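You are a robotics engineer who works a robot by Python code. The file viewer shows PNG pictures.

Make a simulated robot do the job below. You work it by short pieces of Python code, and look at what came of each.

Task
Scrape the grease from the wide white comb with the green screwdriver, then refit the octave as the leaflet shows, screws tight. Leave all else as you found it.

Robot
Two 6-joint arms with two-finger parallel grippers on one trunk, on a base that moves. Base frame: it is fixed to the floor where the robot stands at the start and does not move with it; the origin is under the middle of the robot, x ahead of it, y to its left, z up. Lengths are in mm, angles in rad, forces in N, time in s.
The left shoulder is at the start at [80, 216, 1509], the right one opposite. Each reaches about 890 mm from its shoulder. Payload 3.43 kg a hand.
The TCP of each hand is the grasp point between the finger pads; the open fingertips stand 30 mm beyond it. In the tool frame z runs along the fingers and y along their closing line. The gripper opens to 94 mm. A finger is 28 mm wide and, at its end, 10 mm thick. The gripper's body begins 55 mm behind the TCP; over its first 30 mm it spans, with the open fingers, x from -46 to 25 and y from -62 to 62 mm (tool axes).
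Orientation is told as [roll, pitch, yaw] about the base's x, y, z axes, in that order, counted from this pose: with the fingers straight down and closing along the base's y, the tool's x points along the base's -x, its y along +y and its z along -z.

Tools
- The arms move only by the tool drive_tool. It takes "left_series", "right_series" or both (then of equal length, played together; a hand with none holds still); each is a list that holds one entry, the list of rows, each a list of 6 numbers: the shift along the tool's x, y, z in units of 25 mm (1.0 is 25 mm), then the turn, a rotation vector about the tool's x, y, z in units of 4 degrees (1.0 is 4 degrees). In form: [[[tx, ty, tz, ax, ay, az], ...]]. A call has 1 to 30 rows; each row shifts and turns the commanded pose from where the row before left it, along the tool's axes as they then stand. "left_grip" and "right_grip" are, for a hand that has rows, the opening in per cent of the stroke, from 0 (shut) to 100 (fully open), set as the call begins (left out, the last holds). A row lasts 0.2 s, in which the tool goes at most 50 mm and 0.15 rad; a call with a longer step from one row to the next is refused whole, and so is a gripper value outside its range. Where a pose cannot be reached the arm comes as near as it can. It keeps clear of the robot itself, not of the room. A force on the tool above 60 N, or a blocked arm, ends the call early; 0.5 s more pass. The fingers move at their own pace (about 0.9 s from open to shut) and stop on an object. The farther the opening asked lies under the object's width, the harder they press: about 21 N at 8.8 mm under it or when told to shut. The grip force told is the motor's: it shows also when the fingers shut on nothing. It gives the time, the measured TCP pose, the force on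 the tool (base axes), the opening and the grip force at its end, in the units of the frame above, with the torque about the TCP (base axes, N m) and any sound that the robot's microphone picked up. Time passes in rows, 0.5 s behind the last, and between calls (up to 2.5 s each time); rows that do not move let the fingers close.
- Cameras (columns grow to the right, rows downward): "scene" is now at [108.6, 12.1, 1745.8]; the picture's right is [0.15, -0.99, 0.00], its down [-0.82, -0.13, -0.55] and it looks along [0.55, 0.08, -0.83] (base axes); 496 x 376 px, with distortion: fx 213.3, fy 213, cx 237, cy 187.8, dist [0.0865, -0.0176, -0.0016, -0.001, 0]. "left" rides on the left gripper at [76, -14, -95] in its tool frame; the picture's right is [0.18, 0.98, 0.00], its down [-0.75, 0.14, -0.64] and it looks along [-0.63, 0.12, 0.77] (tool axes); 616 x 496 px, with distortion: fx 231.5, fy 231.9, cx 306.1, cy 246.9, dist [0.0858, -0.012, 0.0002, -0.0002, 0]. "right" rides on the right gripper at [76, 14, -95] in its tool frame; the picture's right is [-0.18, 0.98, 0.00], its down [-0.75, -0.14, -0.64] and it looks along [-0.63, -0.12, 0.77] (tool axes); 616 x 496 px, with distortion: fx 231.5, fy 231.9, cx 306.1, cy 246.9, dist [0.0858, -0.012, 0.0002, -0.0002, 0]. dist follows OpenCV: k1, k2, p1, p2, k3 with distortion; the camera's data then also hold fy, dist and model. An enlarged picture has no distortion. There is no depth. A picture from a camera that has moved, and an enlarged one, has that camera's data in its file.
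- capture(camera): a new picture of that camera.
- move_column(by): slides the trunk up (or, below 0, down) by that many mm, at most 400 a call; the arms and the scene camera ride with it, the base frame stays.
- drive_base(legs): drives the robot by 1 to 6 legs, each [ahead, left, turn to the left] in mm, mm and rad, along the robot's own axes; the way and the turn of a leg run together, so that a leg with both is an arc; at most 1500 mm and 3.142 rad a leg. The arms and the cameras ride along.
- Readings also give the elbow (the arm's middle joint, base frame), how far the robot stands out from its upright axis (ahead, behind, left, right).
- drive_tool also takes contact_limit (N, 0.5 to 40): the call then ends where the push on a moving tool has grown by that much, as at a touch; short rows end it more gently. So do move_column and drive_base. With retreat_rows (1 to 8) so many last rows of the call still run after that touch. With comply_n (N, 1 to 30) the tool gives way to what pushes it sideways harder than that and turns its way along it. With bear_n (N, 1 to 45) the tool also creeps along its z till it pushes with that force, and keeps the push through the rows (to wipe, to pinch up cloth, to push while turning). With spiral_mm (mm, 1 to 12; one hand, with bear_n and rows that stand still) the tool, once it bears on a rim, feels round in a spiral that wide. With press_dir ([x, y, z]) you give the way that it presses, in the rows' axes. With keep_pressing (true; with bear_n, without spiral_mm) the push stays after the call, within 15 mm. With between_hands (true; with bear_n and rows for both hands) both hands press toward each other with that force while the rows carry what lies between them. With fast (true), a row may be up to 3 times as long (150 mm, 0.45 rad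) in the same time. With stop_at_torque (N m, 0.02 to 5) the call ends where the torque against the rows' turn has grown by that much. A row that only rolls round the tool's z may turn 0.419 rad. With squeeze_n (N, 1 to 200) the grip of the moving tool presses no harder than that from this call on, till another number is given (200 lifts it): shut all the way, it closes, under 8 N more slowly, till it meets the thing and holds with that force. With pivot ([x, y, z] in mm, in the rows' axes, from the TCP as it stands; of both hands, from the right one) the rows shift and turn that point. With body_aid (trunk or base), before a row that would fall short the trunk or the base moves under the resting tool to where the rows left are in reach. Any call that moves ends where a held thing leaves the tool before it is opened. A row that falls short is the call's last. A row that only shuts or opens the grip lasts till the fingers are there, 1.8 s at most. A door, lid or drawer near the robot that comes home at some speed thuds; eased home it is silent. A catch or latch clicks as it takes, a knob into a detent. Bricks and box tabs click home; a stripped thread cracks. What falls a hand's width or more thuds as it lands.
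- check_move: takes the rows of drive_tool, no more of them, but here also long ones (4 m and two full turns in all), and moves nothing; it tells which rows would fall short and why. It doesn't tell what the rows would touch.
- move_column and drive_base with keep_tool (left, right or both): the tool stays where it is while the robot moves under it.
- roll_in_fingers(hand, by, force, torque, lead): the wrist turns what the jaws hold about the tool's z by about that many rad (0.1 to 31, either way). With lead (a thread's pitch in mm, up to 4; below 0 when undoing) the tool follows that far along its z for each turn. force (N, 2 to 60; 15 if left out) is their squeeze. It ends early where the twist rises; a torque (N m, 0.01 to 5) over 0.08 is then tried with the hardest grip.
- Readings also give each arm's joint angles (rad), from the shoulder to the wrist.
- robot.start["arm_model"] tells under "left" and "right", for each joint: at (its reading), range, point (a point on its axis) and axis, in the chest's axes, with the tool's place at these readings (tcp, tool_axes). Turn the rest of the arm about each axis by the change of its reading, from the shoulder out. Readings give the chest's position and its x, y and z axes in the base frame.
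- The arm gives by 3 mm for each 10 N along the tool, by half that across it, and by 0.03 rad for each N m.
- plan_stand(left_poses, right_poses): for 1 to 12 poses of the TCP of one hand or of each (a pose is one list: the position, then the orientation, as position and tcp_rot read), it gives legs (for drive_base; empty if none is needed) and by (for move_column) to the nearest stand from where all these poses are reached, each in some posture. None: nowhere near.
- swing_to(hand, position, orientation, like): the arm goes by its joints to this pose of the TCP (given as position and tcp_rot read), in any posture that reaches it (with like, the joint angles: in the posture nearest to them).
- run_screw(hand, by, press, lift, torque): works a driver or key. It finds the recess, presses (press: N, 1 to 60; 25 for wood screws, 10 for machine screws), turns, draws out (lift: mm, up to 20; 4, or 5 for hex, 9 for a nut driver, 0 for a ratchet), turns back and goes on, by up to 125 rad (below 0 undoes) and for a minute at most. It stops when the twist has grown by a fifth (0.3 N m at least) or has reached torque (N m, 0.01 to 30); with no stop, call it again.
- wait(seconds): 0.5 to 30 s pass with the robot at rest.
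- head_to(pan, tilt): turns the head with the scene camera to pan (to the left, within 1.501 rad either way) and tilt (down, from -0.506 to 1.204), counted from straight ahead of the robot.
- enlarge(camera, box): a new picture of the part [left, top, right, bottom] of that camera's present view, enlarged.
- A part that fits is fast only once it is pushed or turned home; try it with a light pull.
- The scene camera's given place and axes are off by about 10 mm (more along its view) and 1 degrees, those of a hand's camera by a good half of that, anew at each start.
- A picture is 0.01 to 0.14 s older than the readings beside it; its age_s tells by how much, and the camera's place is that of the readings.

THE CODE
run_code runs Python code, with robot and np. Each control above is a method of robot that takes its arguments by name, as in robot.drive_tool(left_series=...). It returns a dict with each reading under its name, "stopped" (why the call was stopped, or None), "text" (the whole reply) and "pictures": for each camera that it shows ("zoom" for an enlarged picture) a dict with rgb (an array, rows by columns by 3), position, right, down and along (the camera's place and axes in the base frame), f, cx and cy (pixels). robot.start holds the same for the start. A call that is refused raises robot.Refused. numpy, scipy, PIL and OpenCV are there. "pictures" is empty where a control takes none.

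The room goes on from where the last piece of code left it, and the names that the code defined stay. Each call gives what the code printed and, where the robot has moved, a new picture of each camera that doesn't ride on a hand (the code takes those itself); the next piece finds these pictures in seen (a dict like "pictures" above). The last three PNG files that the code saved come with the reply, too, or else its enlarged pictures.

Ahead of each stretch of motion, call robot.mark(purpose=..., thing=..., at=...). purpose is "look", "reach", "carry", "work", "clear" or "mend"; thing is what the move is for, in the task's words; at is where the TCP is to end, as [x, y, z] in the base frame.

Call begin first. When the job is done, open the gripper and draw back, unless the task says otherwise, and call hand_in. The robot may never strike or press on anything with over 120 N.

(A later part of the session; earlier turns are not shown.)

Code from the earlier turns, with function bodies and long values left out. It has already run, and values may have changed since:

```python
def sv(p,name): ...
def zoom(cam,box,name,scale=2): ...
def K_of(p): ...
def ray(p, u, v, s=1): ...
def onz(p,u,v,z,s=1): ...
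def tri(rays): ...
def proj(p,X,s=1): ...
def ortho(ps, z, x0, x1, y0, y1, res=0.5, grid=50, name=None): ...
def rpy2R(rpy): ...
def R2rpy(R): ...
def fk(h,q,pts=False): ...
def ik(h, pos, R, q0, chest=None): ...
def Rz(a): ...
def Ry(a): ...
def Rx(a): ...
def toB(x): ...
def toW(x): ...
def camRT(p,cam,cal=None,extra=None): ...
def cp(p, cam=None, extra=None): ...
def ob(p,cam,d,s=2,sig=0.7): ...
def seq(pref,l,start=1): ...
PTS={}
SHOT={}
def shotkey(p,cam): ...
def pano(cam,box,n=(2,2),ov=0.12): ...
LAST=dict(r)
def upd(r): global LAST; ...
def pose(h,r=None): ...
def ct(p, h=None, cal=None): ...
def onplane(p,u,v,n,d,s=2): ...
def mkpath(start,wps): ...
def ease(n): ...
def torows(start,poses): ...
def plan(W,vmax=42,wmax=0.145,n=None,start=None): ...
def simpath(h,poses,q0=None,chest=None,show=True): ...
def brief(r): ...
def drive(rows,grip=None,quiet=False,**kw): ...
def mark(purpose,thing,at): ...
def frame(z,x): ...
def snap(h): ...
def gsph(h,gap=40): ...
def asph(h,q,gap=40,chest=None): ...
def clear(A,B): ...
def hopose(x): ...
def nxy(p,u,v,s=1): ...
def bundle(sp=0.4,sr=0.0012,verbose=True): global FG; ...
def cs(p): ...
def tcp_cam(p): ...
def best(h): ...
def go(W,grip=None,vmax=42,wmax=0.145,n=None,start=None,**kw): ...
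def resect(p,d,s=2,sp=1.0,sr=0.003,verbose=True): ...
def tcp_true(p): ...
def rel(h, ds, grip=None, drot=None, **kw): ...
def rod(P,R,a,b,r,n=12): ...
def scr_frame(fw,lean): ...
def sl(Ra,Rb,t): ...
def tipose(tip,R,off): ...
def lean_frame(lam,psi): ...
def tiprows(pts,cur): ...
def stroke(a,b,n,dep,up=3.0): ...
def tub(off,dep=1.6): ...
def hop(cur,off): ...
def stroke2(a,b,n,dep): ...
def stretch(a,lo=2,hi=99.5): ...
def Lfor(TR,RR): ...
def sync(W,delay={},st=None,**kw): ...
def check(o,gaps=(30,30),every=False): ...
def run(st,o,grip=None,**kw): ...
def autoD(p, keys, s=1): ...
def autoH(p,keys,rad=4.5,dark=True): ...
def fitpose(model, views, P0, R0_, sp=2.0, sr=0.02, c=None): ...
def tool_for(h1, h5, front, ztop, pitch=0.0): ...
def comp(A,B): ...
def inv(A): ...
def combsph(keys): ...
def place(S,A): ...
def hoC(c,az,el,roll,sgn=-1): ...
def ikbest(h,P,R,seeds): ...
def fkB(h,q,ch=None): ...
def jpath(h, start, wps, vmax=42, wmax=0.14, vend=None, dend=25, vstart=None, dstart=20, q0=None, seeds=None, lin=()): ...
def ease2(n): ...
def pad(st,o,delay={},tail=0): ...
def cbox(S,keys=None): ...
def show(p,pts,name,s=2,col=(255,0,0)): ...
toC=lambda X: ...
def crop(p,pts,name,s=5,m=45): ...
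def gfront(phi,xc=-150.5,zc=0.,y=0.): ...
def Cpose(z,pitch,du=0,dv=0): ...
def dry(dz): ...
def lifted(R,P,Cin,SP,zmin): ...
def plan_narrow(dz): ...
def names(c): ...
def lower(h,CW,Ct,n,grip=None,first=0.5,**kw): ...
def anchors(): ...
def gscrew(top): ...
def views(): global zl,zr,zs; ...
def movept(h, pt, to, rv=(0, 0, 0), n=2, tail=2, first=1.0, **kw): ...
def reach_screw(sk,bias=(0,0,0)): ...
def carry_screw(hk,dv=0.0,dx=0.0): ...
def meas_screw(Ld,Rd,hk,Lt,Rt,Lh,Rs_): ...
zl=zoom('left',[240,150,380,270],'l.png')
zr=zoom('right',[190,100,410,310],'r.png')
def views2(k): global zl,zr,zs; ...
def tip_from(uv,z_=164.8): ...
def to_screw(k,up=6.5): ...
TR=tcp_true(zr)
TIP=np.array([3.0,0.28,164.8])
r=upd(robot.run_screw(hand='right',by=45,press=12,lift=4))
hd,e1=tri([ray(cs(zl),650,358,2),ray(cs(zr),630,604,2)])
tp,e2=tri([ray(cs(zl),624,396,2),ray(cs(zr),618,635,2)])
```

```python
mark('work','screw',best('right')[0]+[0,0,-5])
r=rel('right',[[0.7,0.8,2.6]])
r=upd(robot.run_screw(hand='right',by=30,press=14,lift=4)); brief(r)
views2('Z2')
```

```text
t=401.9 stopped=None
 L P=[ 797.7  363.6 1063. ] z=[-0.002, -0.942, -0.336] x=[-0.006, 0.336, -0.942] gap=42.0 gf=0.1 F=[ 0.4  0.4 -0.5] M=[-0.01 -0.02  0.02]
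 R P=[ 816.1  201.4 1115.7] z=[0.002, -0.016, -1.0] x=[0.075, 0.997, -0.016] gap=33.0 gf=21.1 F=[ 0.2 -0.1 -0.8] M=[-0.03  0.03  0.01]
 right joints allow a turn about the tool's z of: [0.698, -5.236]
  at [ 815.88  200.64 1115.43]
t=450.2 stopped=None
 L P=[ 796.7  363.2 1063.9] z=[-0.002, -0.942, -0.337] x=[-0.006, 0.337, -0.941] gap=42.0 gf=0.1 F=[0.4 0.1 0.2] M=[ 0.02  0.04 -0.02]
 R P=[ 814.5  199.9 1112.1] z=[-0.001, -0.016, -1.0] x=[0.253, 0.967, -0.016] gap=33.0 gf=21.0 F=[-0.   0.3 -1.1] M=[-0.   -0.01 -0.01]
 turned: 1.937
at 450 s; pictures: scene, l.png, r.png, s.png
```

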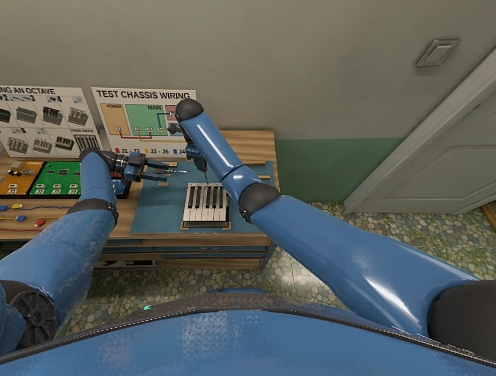

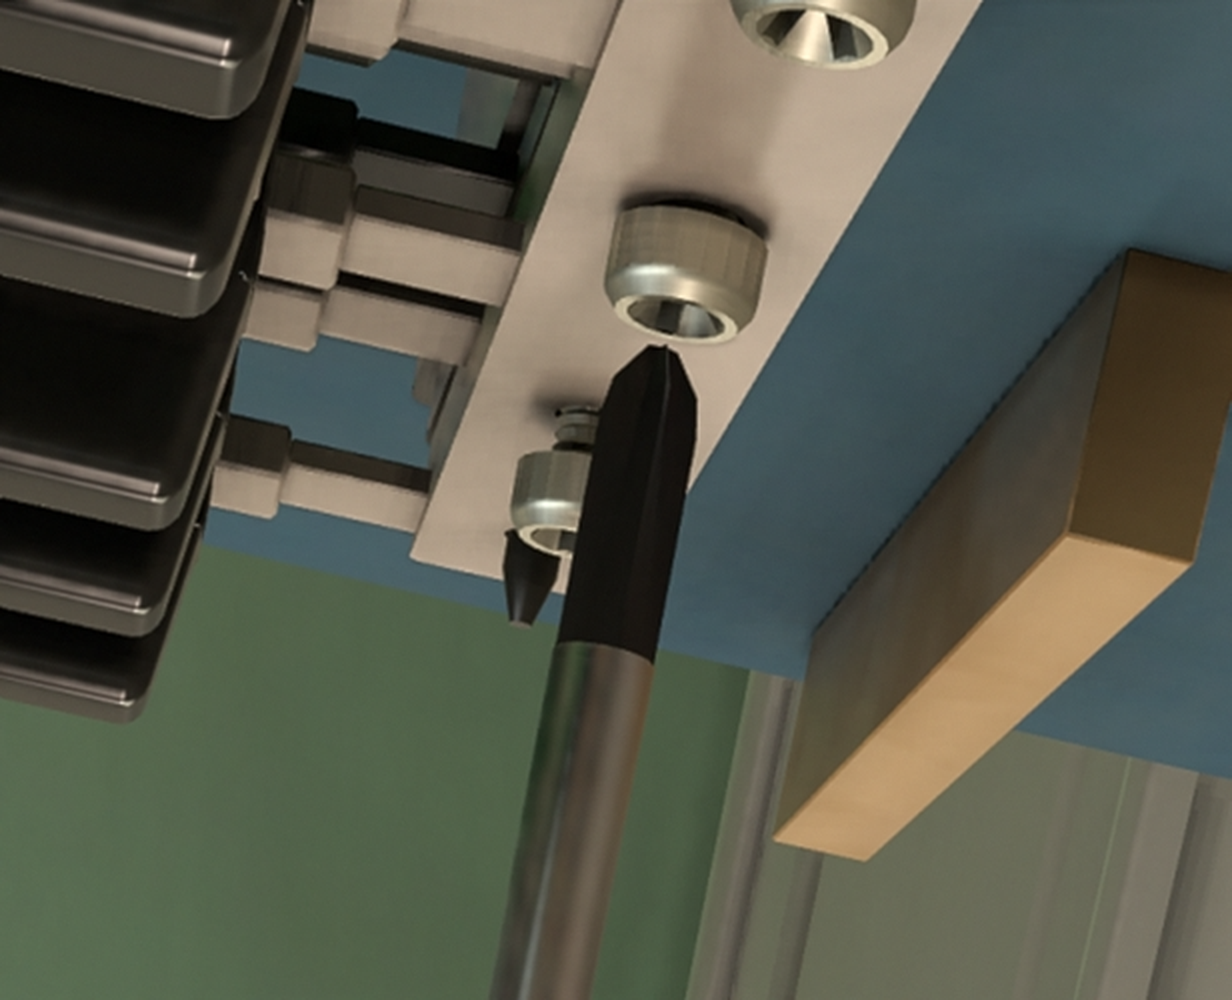

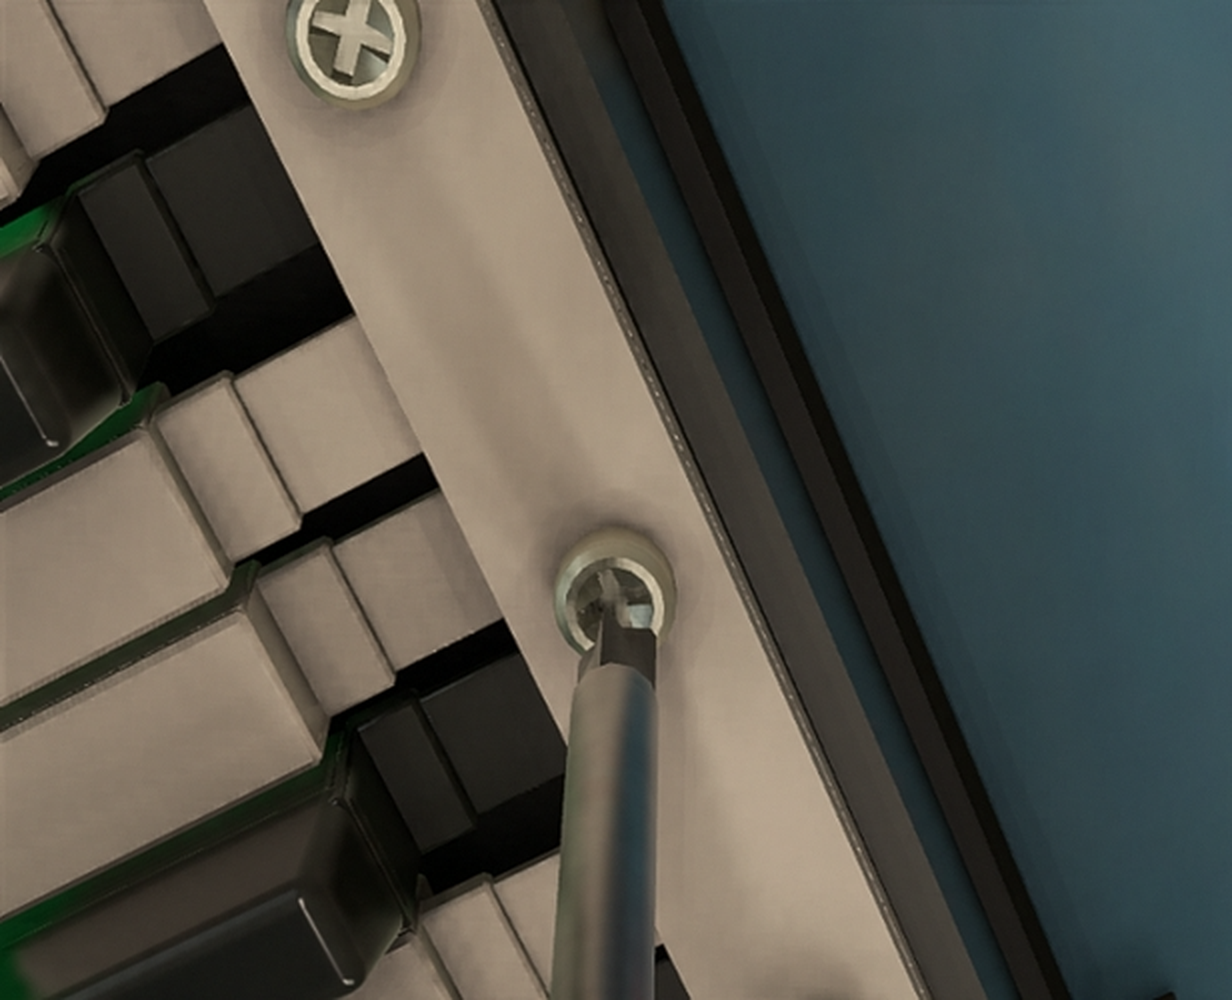

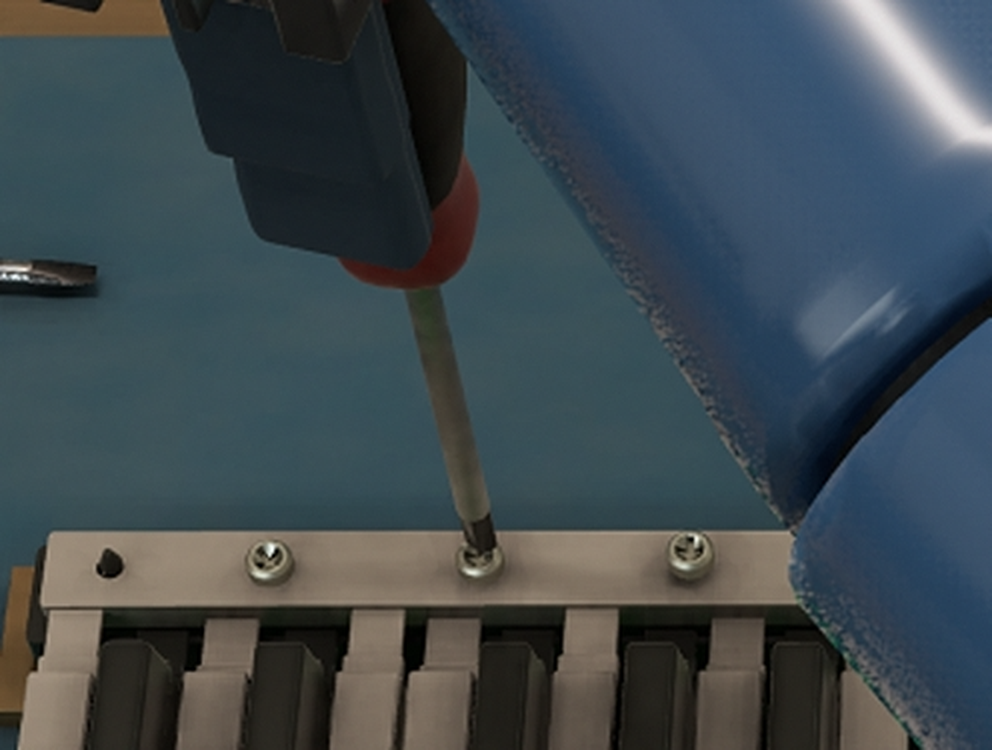

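```python
resect(zl,{'PT2':(521,624)},verbose=False)
hd,e1=tri([ray(cs(zl),676,317,2),ray(cs(zr),613,608,2)]); tp,e2=tri([ray(cs(zl),660,347,2),ray(cs(zr),616,635,2)])
print(hd,e1,tp,e2,'d',tp-hd); TR=tcp_true(zr); print('tip in tool',TR[1].T@(tp-TR[0]),LAST['right_joint angles'])
print(LAST['text'][-400:])
```

```text
[816.28 200.84 943.31] [0.4141106735797229, 0.4141106735797955] [815.84 199.37 944.54] [0.411268497174485, 0.41126849717465197] d [-0.45 -1.47  1.22]
tip in tool [  2.65  -0.46 166.52] [-0.614, 0.815, 0.0, 0.965, -0.012, -1.791, 2.44]
joint angles: [-0.614, 0.815, 0.0, 0.965, -0.012, -1.791, 2.44]
right_elbow: [538.7, 143.2, 1286.2]
trunk travel left (down, up): [-840.0, 0.0]
robot x, y, heading: [216.7, 117.4, 0.223]
stands out: [633.0, 390.0, 542.0, 366.0]
chest position: [219.3, 119.5, 1509.4]
chest axes: [[0.9749, 0.2225, -0.0007], [-0.2225, 0.9749, -0.0001], [0.0006, 0.0003, 1.0]]
head pan, tilt: [0.0, 1.051]
turned: 1.937
at 450 s; pictures: none, as the robot has not moved
```

```python
B=best('right'); rv=np.cross(B[1][:,2],[0,0,-1.])
mark('work','screw',B[0]+[0,0,-5])
r=movept('right',tp,hd+[-0.1,-0.3,5.0],rv=rv,n=1,tail=0)
r=upd(robot.run_screw(hand='right',by=30,press=14,lift=4)); brief(r)
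views2('Z2')
```

```text
t=450.9 stopped=None
 L P=[ 796.7  363.2 1063.9] z=[0.002, -0.942, -0.336] x=[-0.007, 0.336, -0.942] gap=42.0 gf=0.0 F=[0.2 0.1 0.2] M=[0.01 0.01 0.02]
 R P=[ 815.6  198.7 1114.8] z=[-0.003, -0.001, -1.0] x=[0.252, 0.968, -0.002] gap=33.0 gf=20.9 F=[-0.1  1.3 -1.3] M=[0.01 0.03 0.04]
 right joints allow a turn about the tool's z of: [0.524, -5.411]
  at right [ 815.88  198.95 1115.48] err [0.32 0.94 0.33] [-0.001, 0.003, 0.0]
t=506.5 stopped=the twist has grown
 L P=[ 798.9  363.3 1066.6] z=[0.002, -0.942, -0.336] x=[-0.007, 0.336, -0.942] gap=42.0 gf=0.1 F=[ 0.2 -0.6  0.2] M=[-0.03 -0.   -0.01]
 R P=[ 816.1  201.1 1104.2] z=[0.027, 0.01, -1.0] x=[-0.971, -0.237, -0.029] gap=33.0 gf=20.5 F=[-0.6  1.5  0.8] M=[-0.02  0.16 -0.01]
 turned: 7.226 / stopped: the twist has grown
at 507 s; pictures: scene, l.png, r.png, s.png
```

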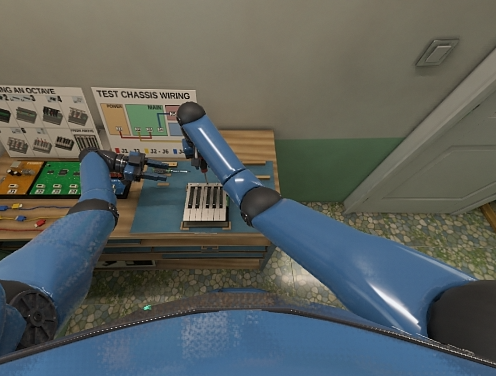

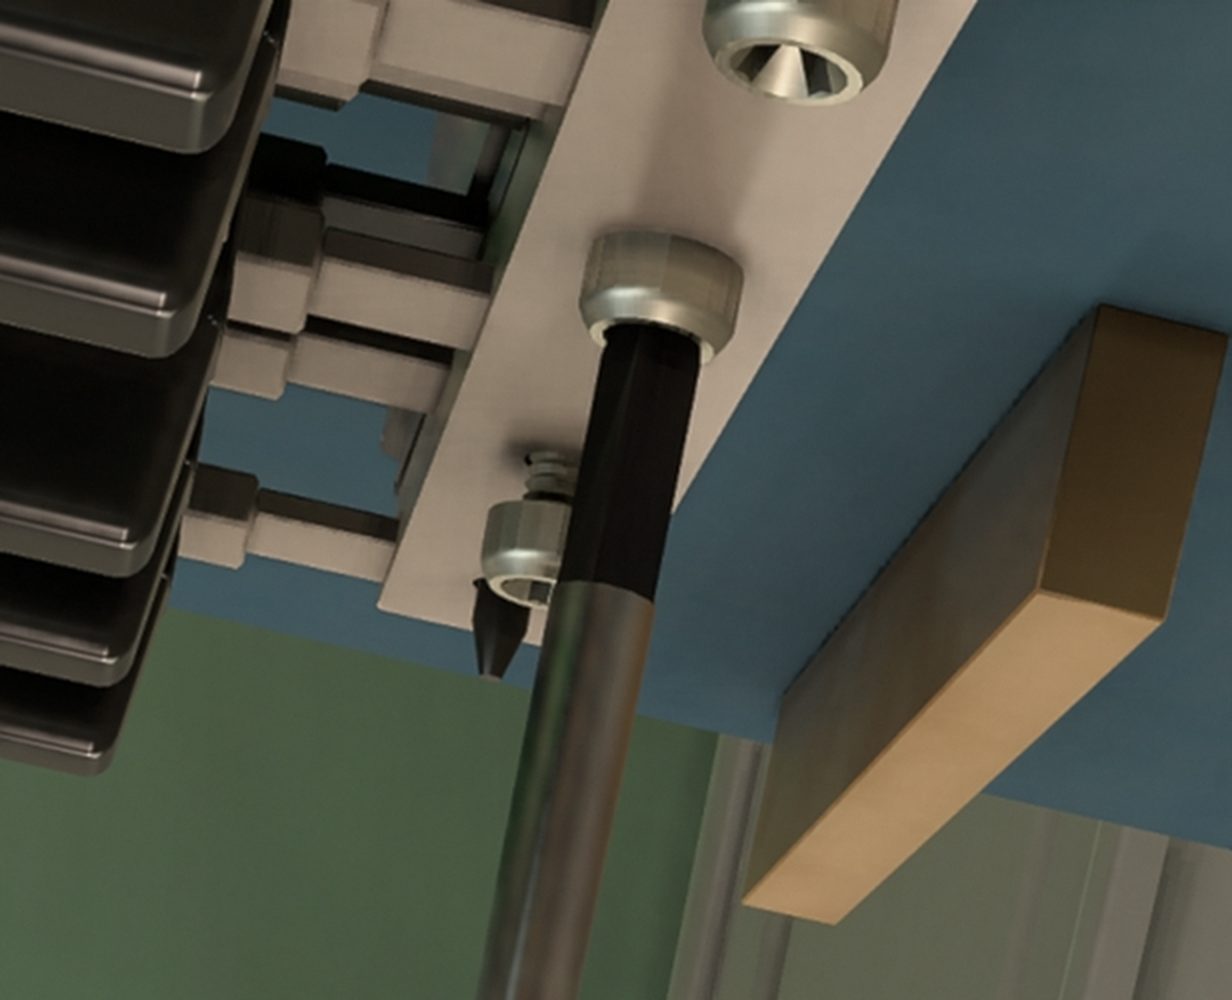

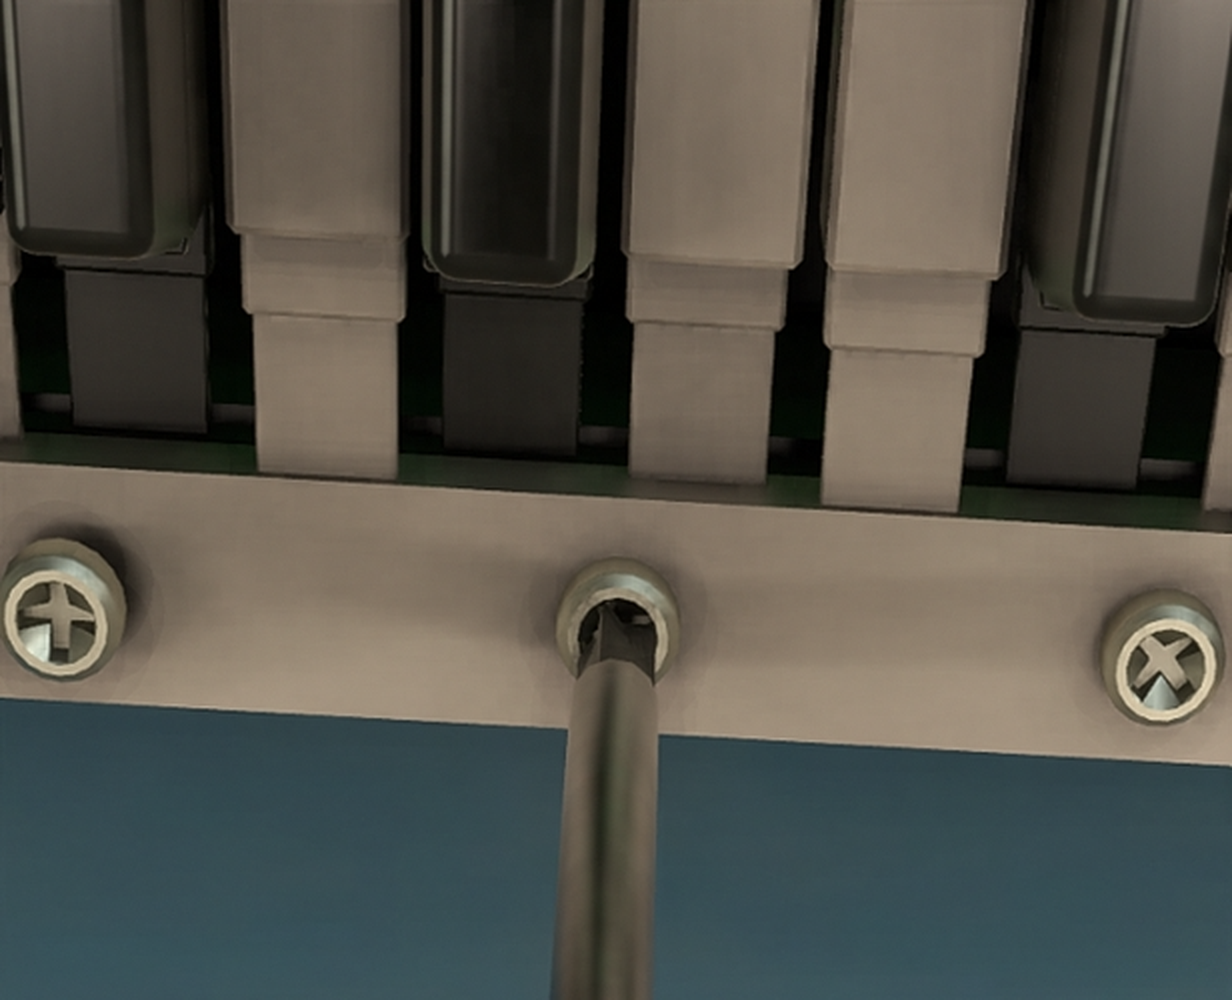

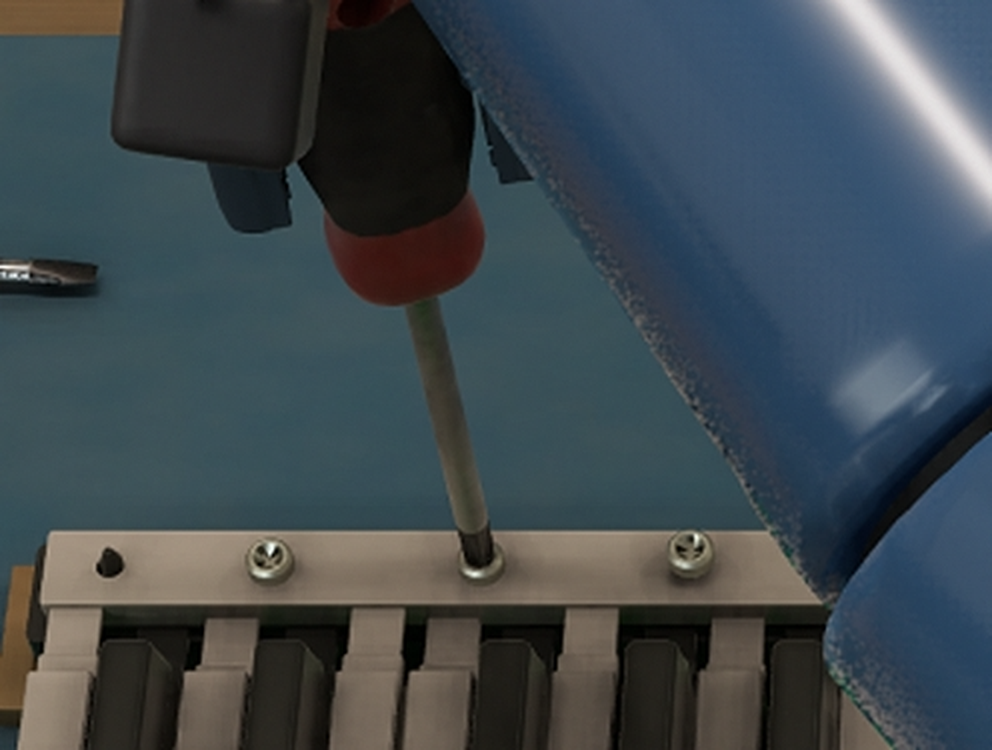

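```python
print(TIP, PTS['Z3'], PTS['Z2'], PTS['Z1'])
print(best('right'))
```

```text
[  3.     0.28 164.8 ] [815.85 161.7  946.5 ] [815.75 201.7  946.5 ] [815.6 241.7 946.5]
(array([ 815.78,  201.24, 1105.83]), array([[-0.97, -0.24,  0.03],
       [-0.24,  0.97,  0.01],
       [-0.03,  0.  , -1.  ]]))
at 507 s; pictures: none, as the robot has not moved
```

```python
B=best('right'); Rn=frame([0,0,-1],B[1][:,0]); T1=(PTS['Z3']+[0,0,6.5]-Rn@TIP,Rn)
print(B[0]+B[1]@TIP, T1[0])
top=T1[0][2]+2
ps=[(B[0]+[0,0,4],B[1]),(B[0]+[0,0,10],B[1])]
for s in (0.12,0.42,0.75,0.95):
    P=B[0]*(1-s)+T1[0]*s; P[2]=top if s<0.9 else T1[0][2]+1
    ps.append((P,sl(B[1],Rn,s)))
ps+= [T1,T1,T1]
print([np.round(A[0]+A[1]@TIP).tolist() for A in ps])
mark('carry','red screwdriver',T1[0]); r=run({'right':B},{'right':ps})
views2('Z3')
```

```text
[817.48 202.38 941.01] [ 818.83  162.14 1117.8 ]
[[817.0, 202.0, 945.0], [817.0, 202.0, 951.0], [817.0, 197.0, 955.0], [817.0, 185.0, 955.0], [816.0, 172.0, 955.0], [816.0, 164.0, 954.0], [816.0, 162.0, 953.0], [816.0, 162.0, 953.0], [816.0, 162.0, 953.0]]
t=508.4 stopped=None
 L P=[ 798.6  363.1 1066.7] z=[0.002, -0.942, -0.336] x=[-0.007, 0.336, -0.942] gap=42.0 gf=0.2 F=[-0.3  0.6 -0.6] M=[ 0.03  0.03 -0.03]
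 R P=[ 816.8  161.9 1116.9] z=[0.01, 0.001, -1.0] x=[-0.972, -0.236, -0.01] gap=33.0 gf=20.7 F=[-0.4 -0.  -0.1] M=[0.   0.   0.01]
 right joints allow a turn about the tool's z of: [2.618, -3.316]
  at right [ 817.    162.56 1117.52] err [-1.83  0.42 -0.28] [0.002, -0.01, -0.002]
at 508 s; pictures: scene, l.png, r.png, s.png
```

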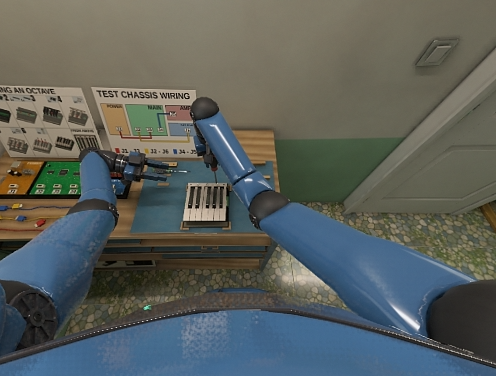

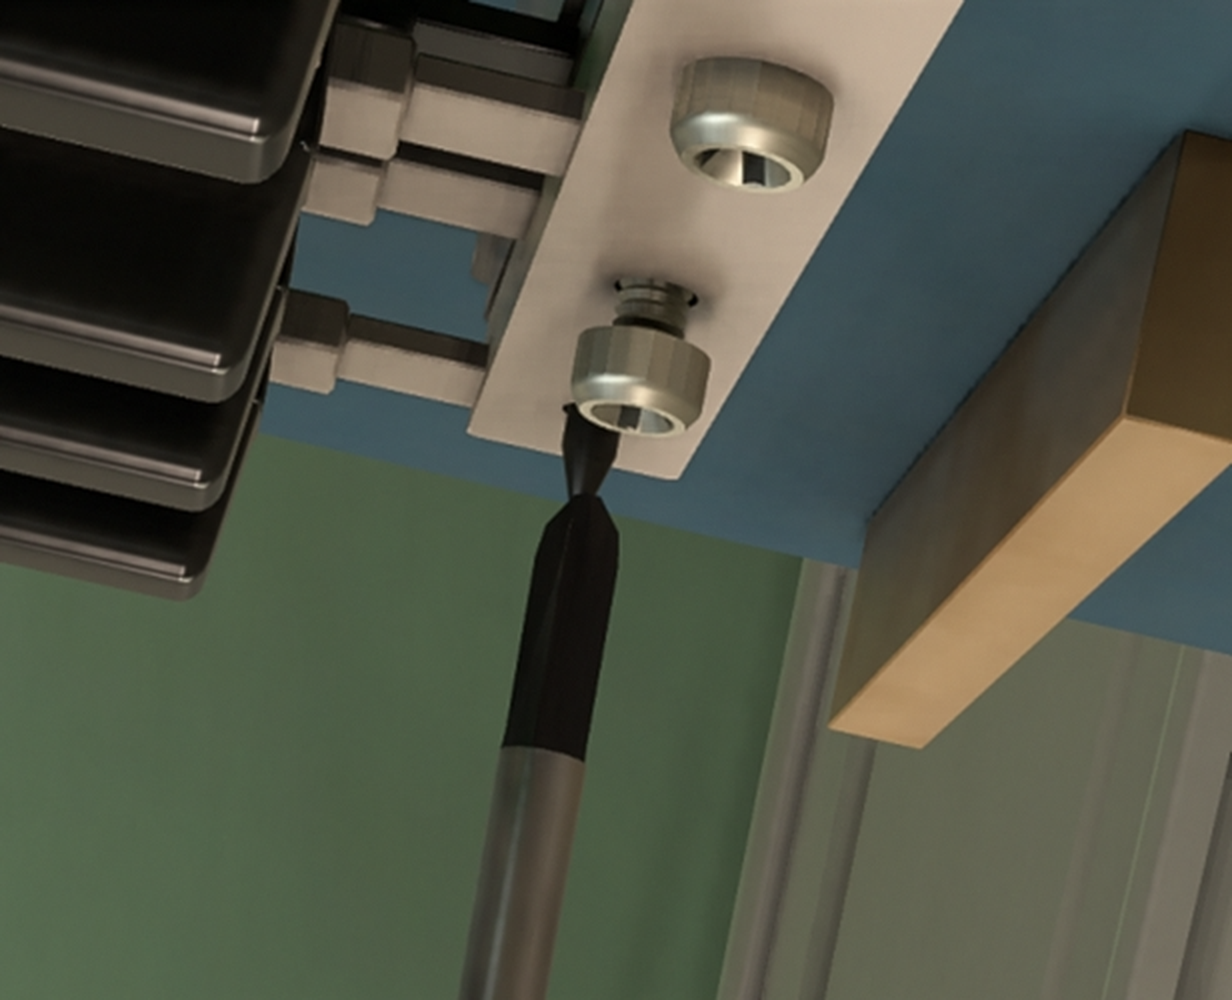

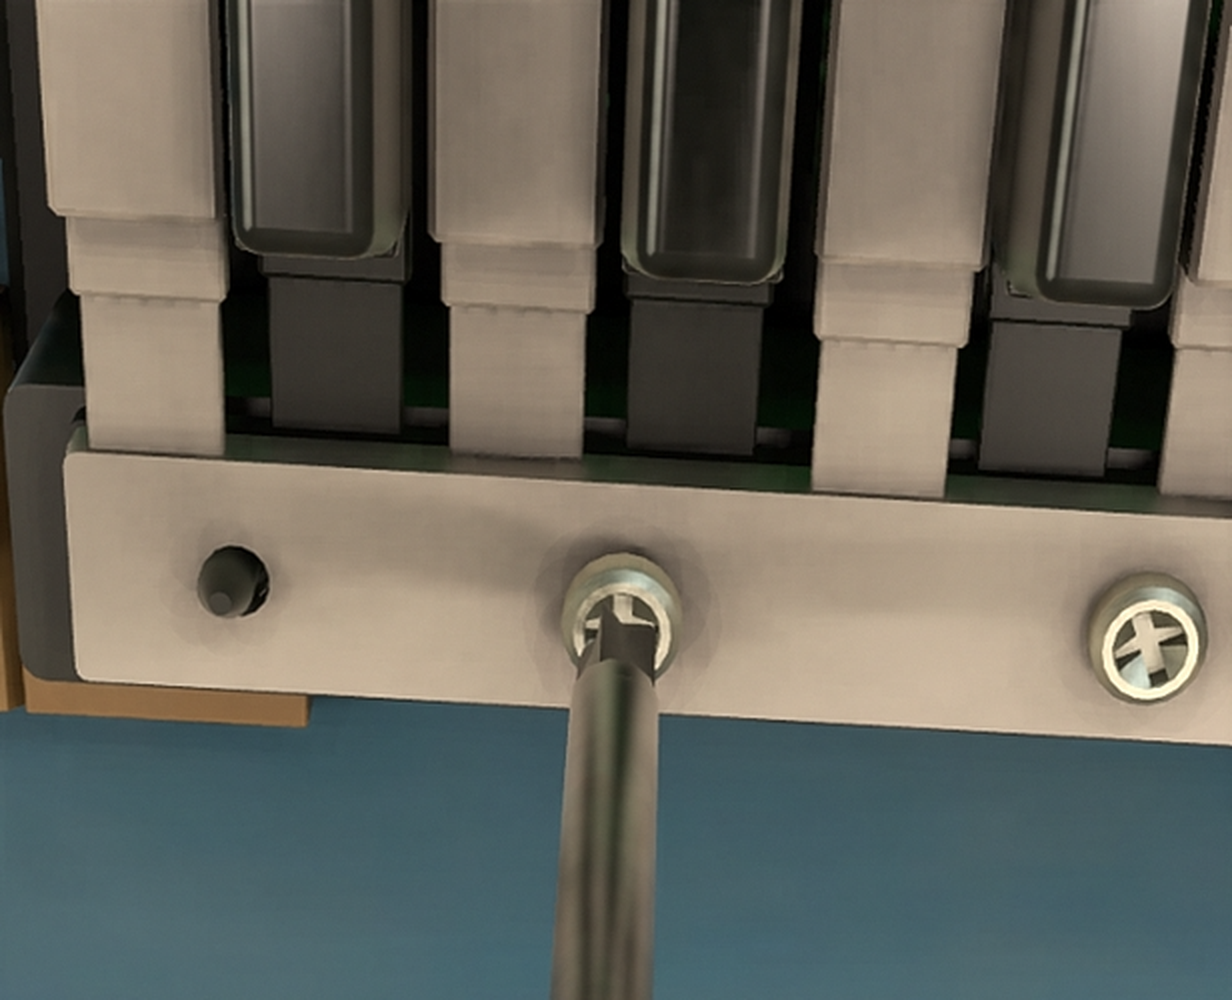

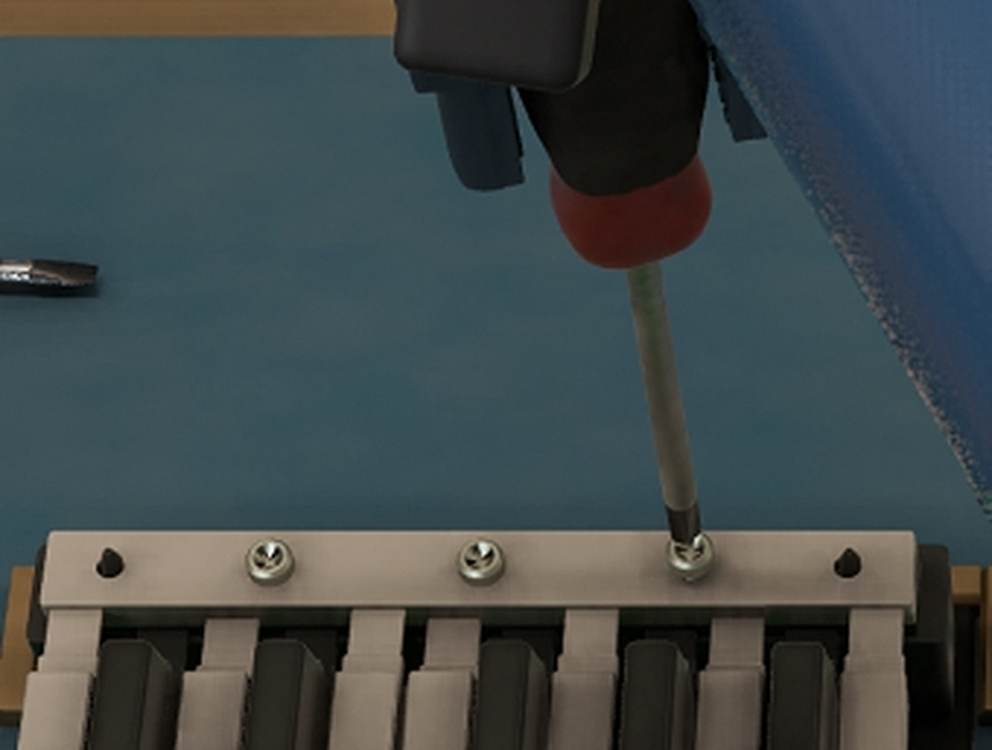

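```python
hd,e1=tri([ray(cp(zl),632,416,2),ray(cp(zr),620,634,2)]); tp,e2=tri([ray(cp(zl),585,495,2),ray(cp(zr),616,630,2)])
print(hd,e1,tp,e2,tp-hd)
```

```text
[816.1  162.64 948.36] [0.721056173498019, 0.7210561734982831] [814.09 162.34 953.42] [0.8442266274351172, 0.8442266274349398] [-2.01 -0.3   5.06]
at 508 s; pictures: none, as the robot has not moved
```

```python
B=best('right')
mark('work','screw',B[0]+[2,0,-8])
r=movept('right',tp,hd+[0.3,0,5],rv=np.cross(B[1][:,2],[0,0,-1.]),n=1,tail=0)
r=upd(robot.run_screw(hand='right',by=45,press=14,lift=4)); brief(r)
views2('Z3')
```

```text
t=509.2 stopped=None
 L P=[ 798.7  363.2 1066.5] z=[0.002, -0.942, -0.336] x=[-0.007, 0.336, -0.942] gap=42.0 gf=0.1 F=[-0.3  0.9  0.4] M=[-0.   -0.02  0.02]
 R P=[ 822.3  163.9 1116.9] z=[-0.006, 0.003, -1.0] x=[-0.972, -0.235, 0.005] gap=33.0 gf=21.0 F=[ 0.1 -0.  -0.8] M=[-0.01 -0.01  0.02]
 right joints allow a turn about the tool's z of: [2.618, -3.316]
  at right [ 822.52  163.61 1116.83] err [ 1.57  0.51 -0.59] [0.002, 0.005, -0.003]
t=567.5 stopped=None
 L P=[ 797.7  363.2 1067.3] z=[0.002, -0.942, -0.336] x=[-0.007, 0.336, -0.942] gap=42.0 gf=0.1 F=[ 0.5 -0.2  1. ] M=[ 0.02 -0.    0.01]
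 R P=[ 817.   160.7 1113.2] z=[-0.012, -0.029, -1.0] x=[0.029, 0.999, -0.029] gap=33.0 gf=21.0 F=[-0.8  0.3 -0.6] M=[ 0.04 -0.01 -0.04]
 turned: 12.881
at 567 s; pictures: scene, l.png, r.png, s.png
```

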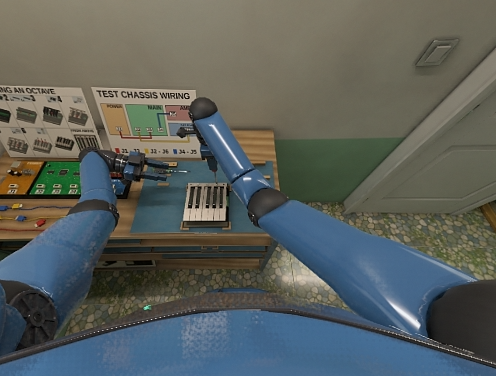

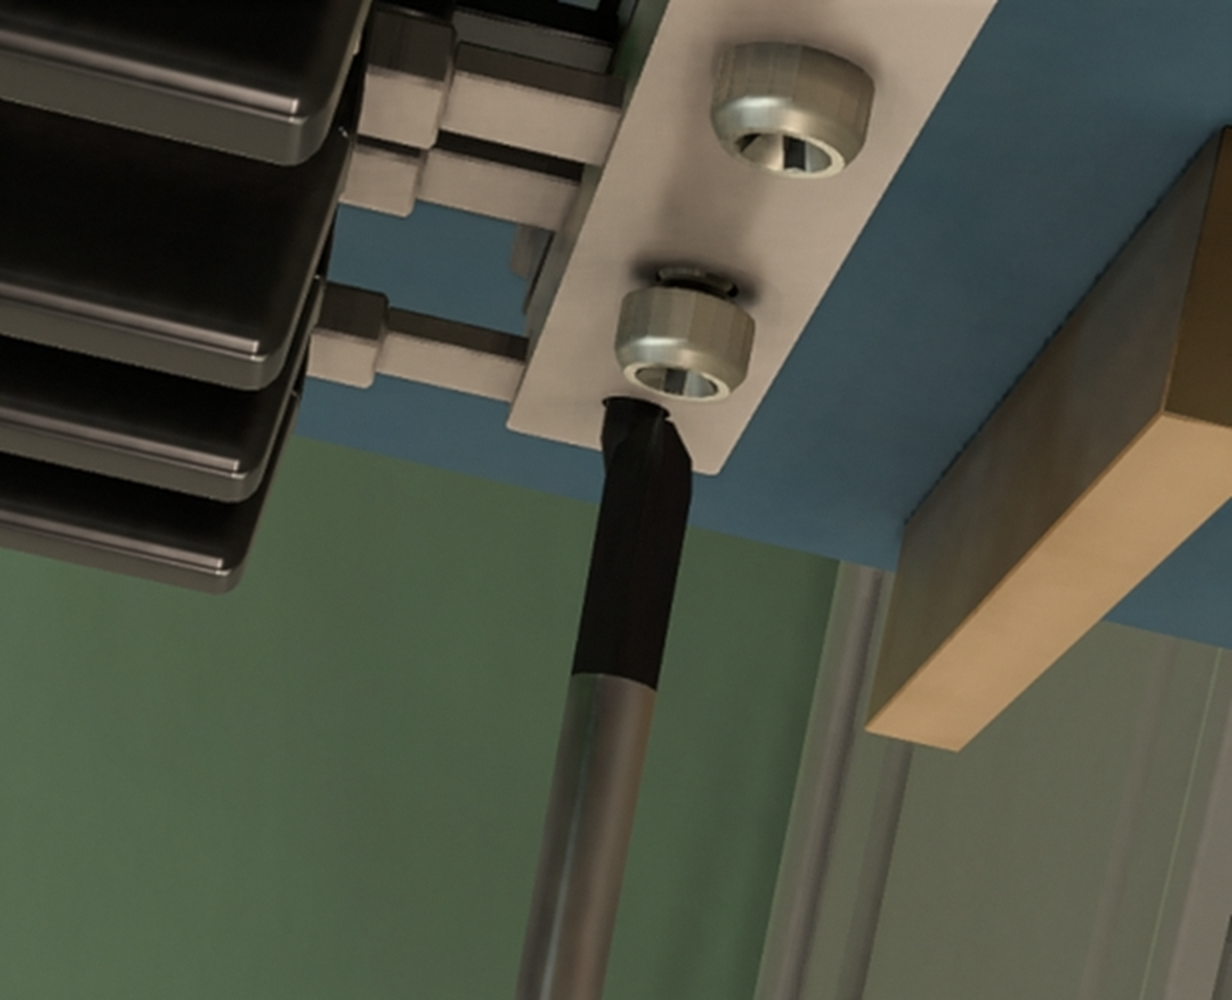

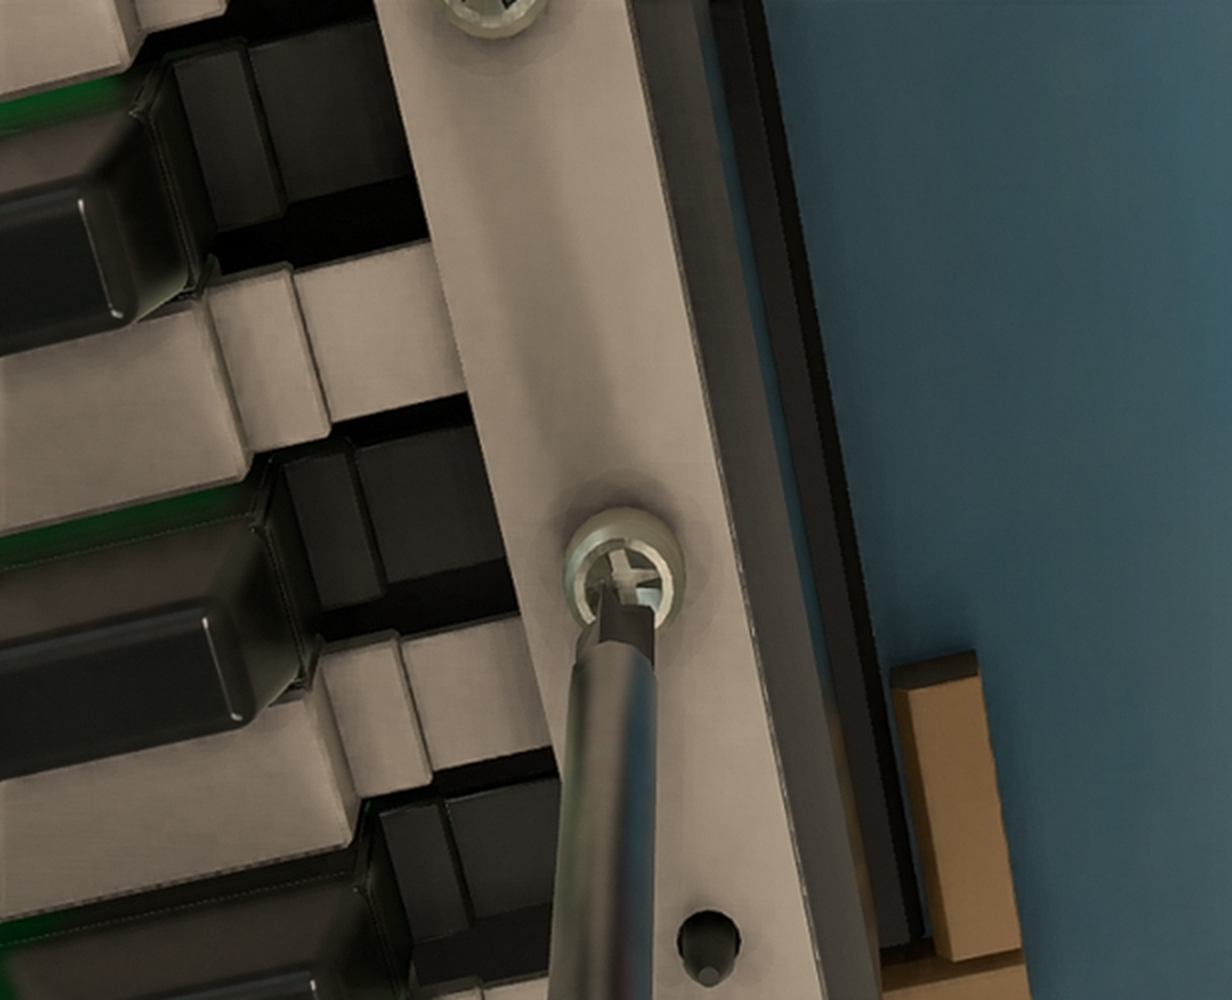

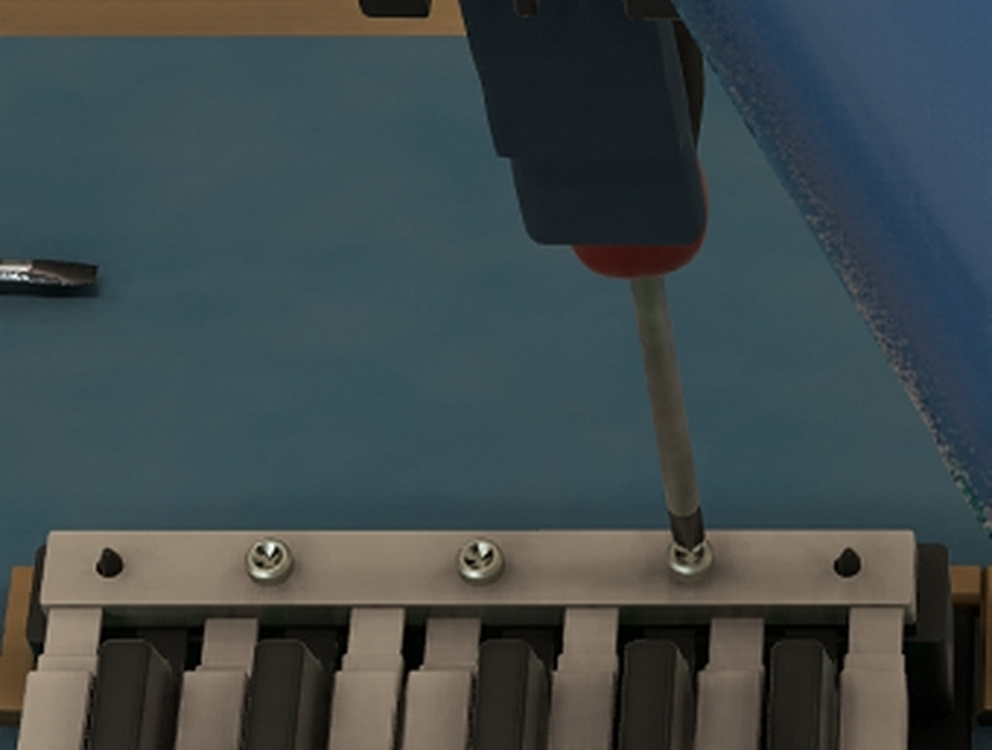

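```python
hd,e1=tri([ray(cp(zl),675,381,2),ray(cp(zr),624,584,2)]); tp,e2=tri([ray(cp(zl),655,416,2),ray(cp(zr),618,612,2)])
print(hd,e1,tp,e2,tp-hd, tip_from((618,612)))
B=best('right')
mark('work','screw',B[0]+[0,-3,-6])
r=movept('right',tp,hd+[0,0,5],rv=np.cross(B[1][:,2],[0,0,-1.]),n=1,tail=0)
r=upd(robot.run_screw(hand='right',by=45,press=14,lift=4)); brief(r)
views2('Z3')
```

```text
[817.37 161.88 945.4 ] [0.5134848335949437, 0.5134848335948513] [816.64 160.65 947.3 ] [0.464300300309854, 0.4643003003096117] [-0.73 -1.23  1.9 ] [  4.9   0.5 164.8]
t=568.0 stopped=None
 L P=[ 797.3  362.9 1067.7] z=[0.002, -0.942, -0.336] x=[-0.006, 0.336, -0.942] gap=42.0 gf=0.1 F=[ 0.4 -0.3  0. ] M=[ 0.01 -0.01 -0.03]
 R P=[ 813.5  157.7 1116.3] z=[0.008, 0.001, -1.0] x=[0.018, 1.0, 0.001] gap=33.0 gf=20.6 F=[-0.7 -0.2 -1. ] M=[0.01 0.01 0.01]
 right joints allow a turn about the tool's z of: [0.873, -5.061]
  at right [ 813.5   157.35 1116.99] err [-2.62  0.34  1.44] [-0.002, -0.008, 0.009]
t=617.2 stopped=None
 L P=[ 798.7  362.1 1069.2] z=[-0.0, -0.942, -0.335] x=[-0.006, 0.335, -0.942] gap=42.0 gf=0.0 F=[0.5 0.1 0.2] M=[-0.02  0.04  0.  ]
 R P=[ 815.5  162.1 1113.2] z=[-0.014, -0.03, -0.999] x=[0.318, 0.947, -0.033] gap=33.0 gf=20.6 F=[ 0.1 -0.3 -0.3] M=[ 0.01  0.01 -0.01]
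 turned: 1.937
at 617 s; pictures: scene, l.png, r.png, s.png
```

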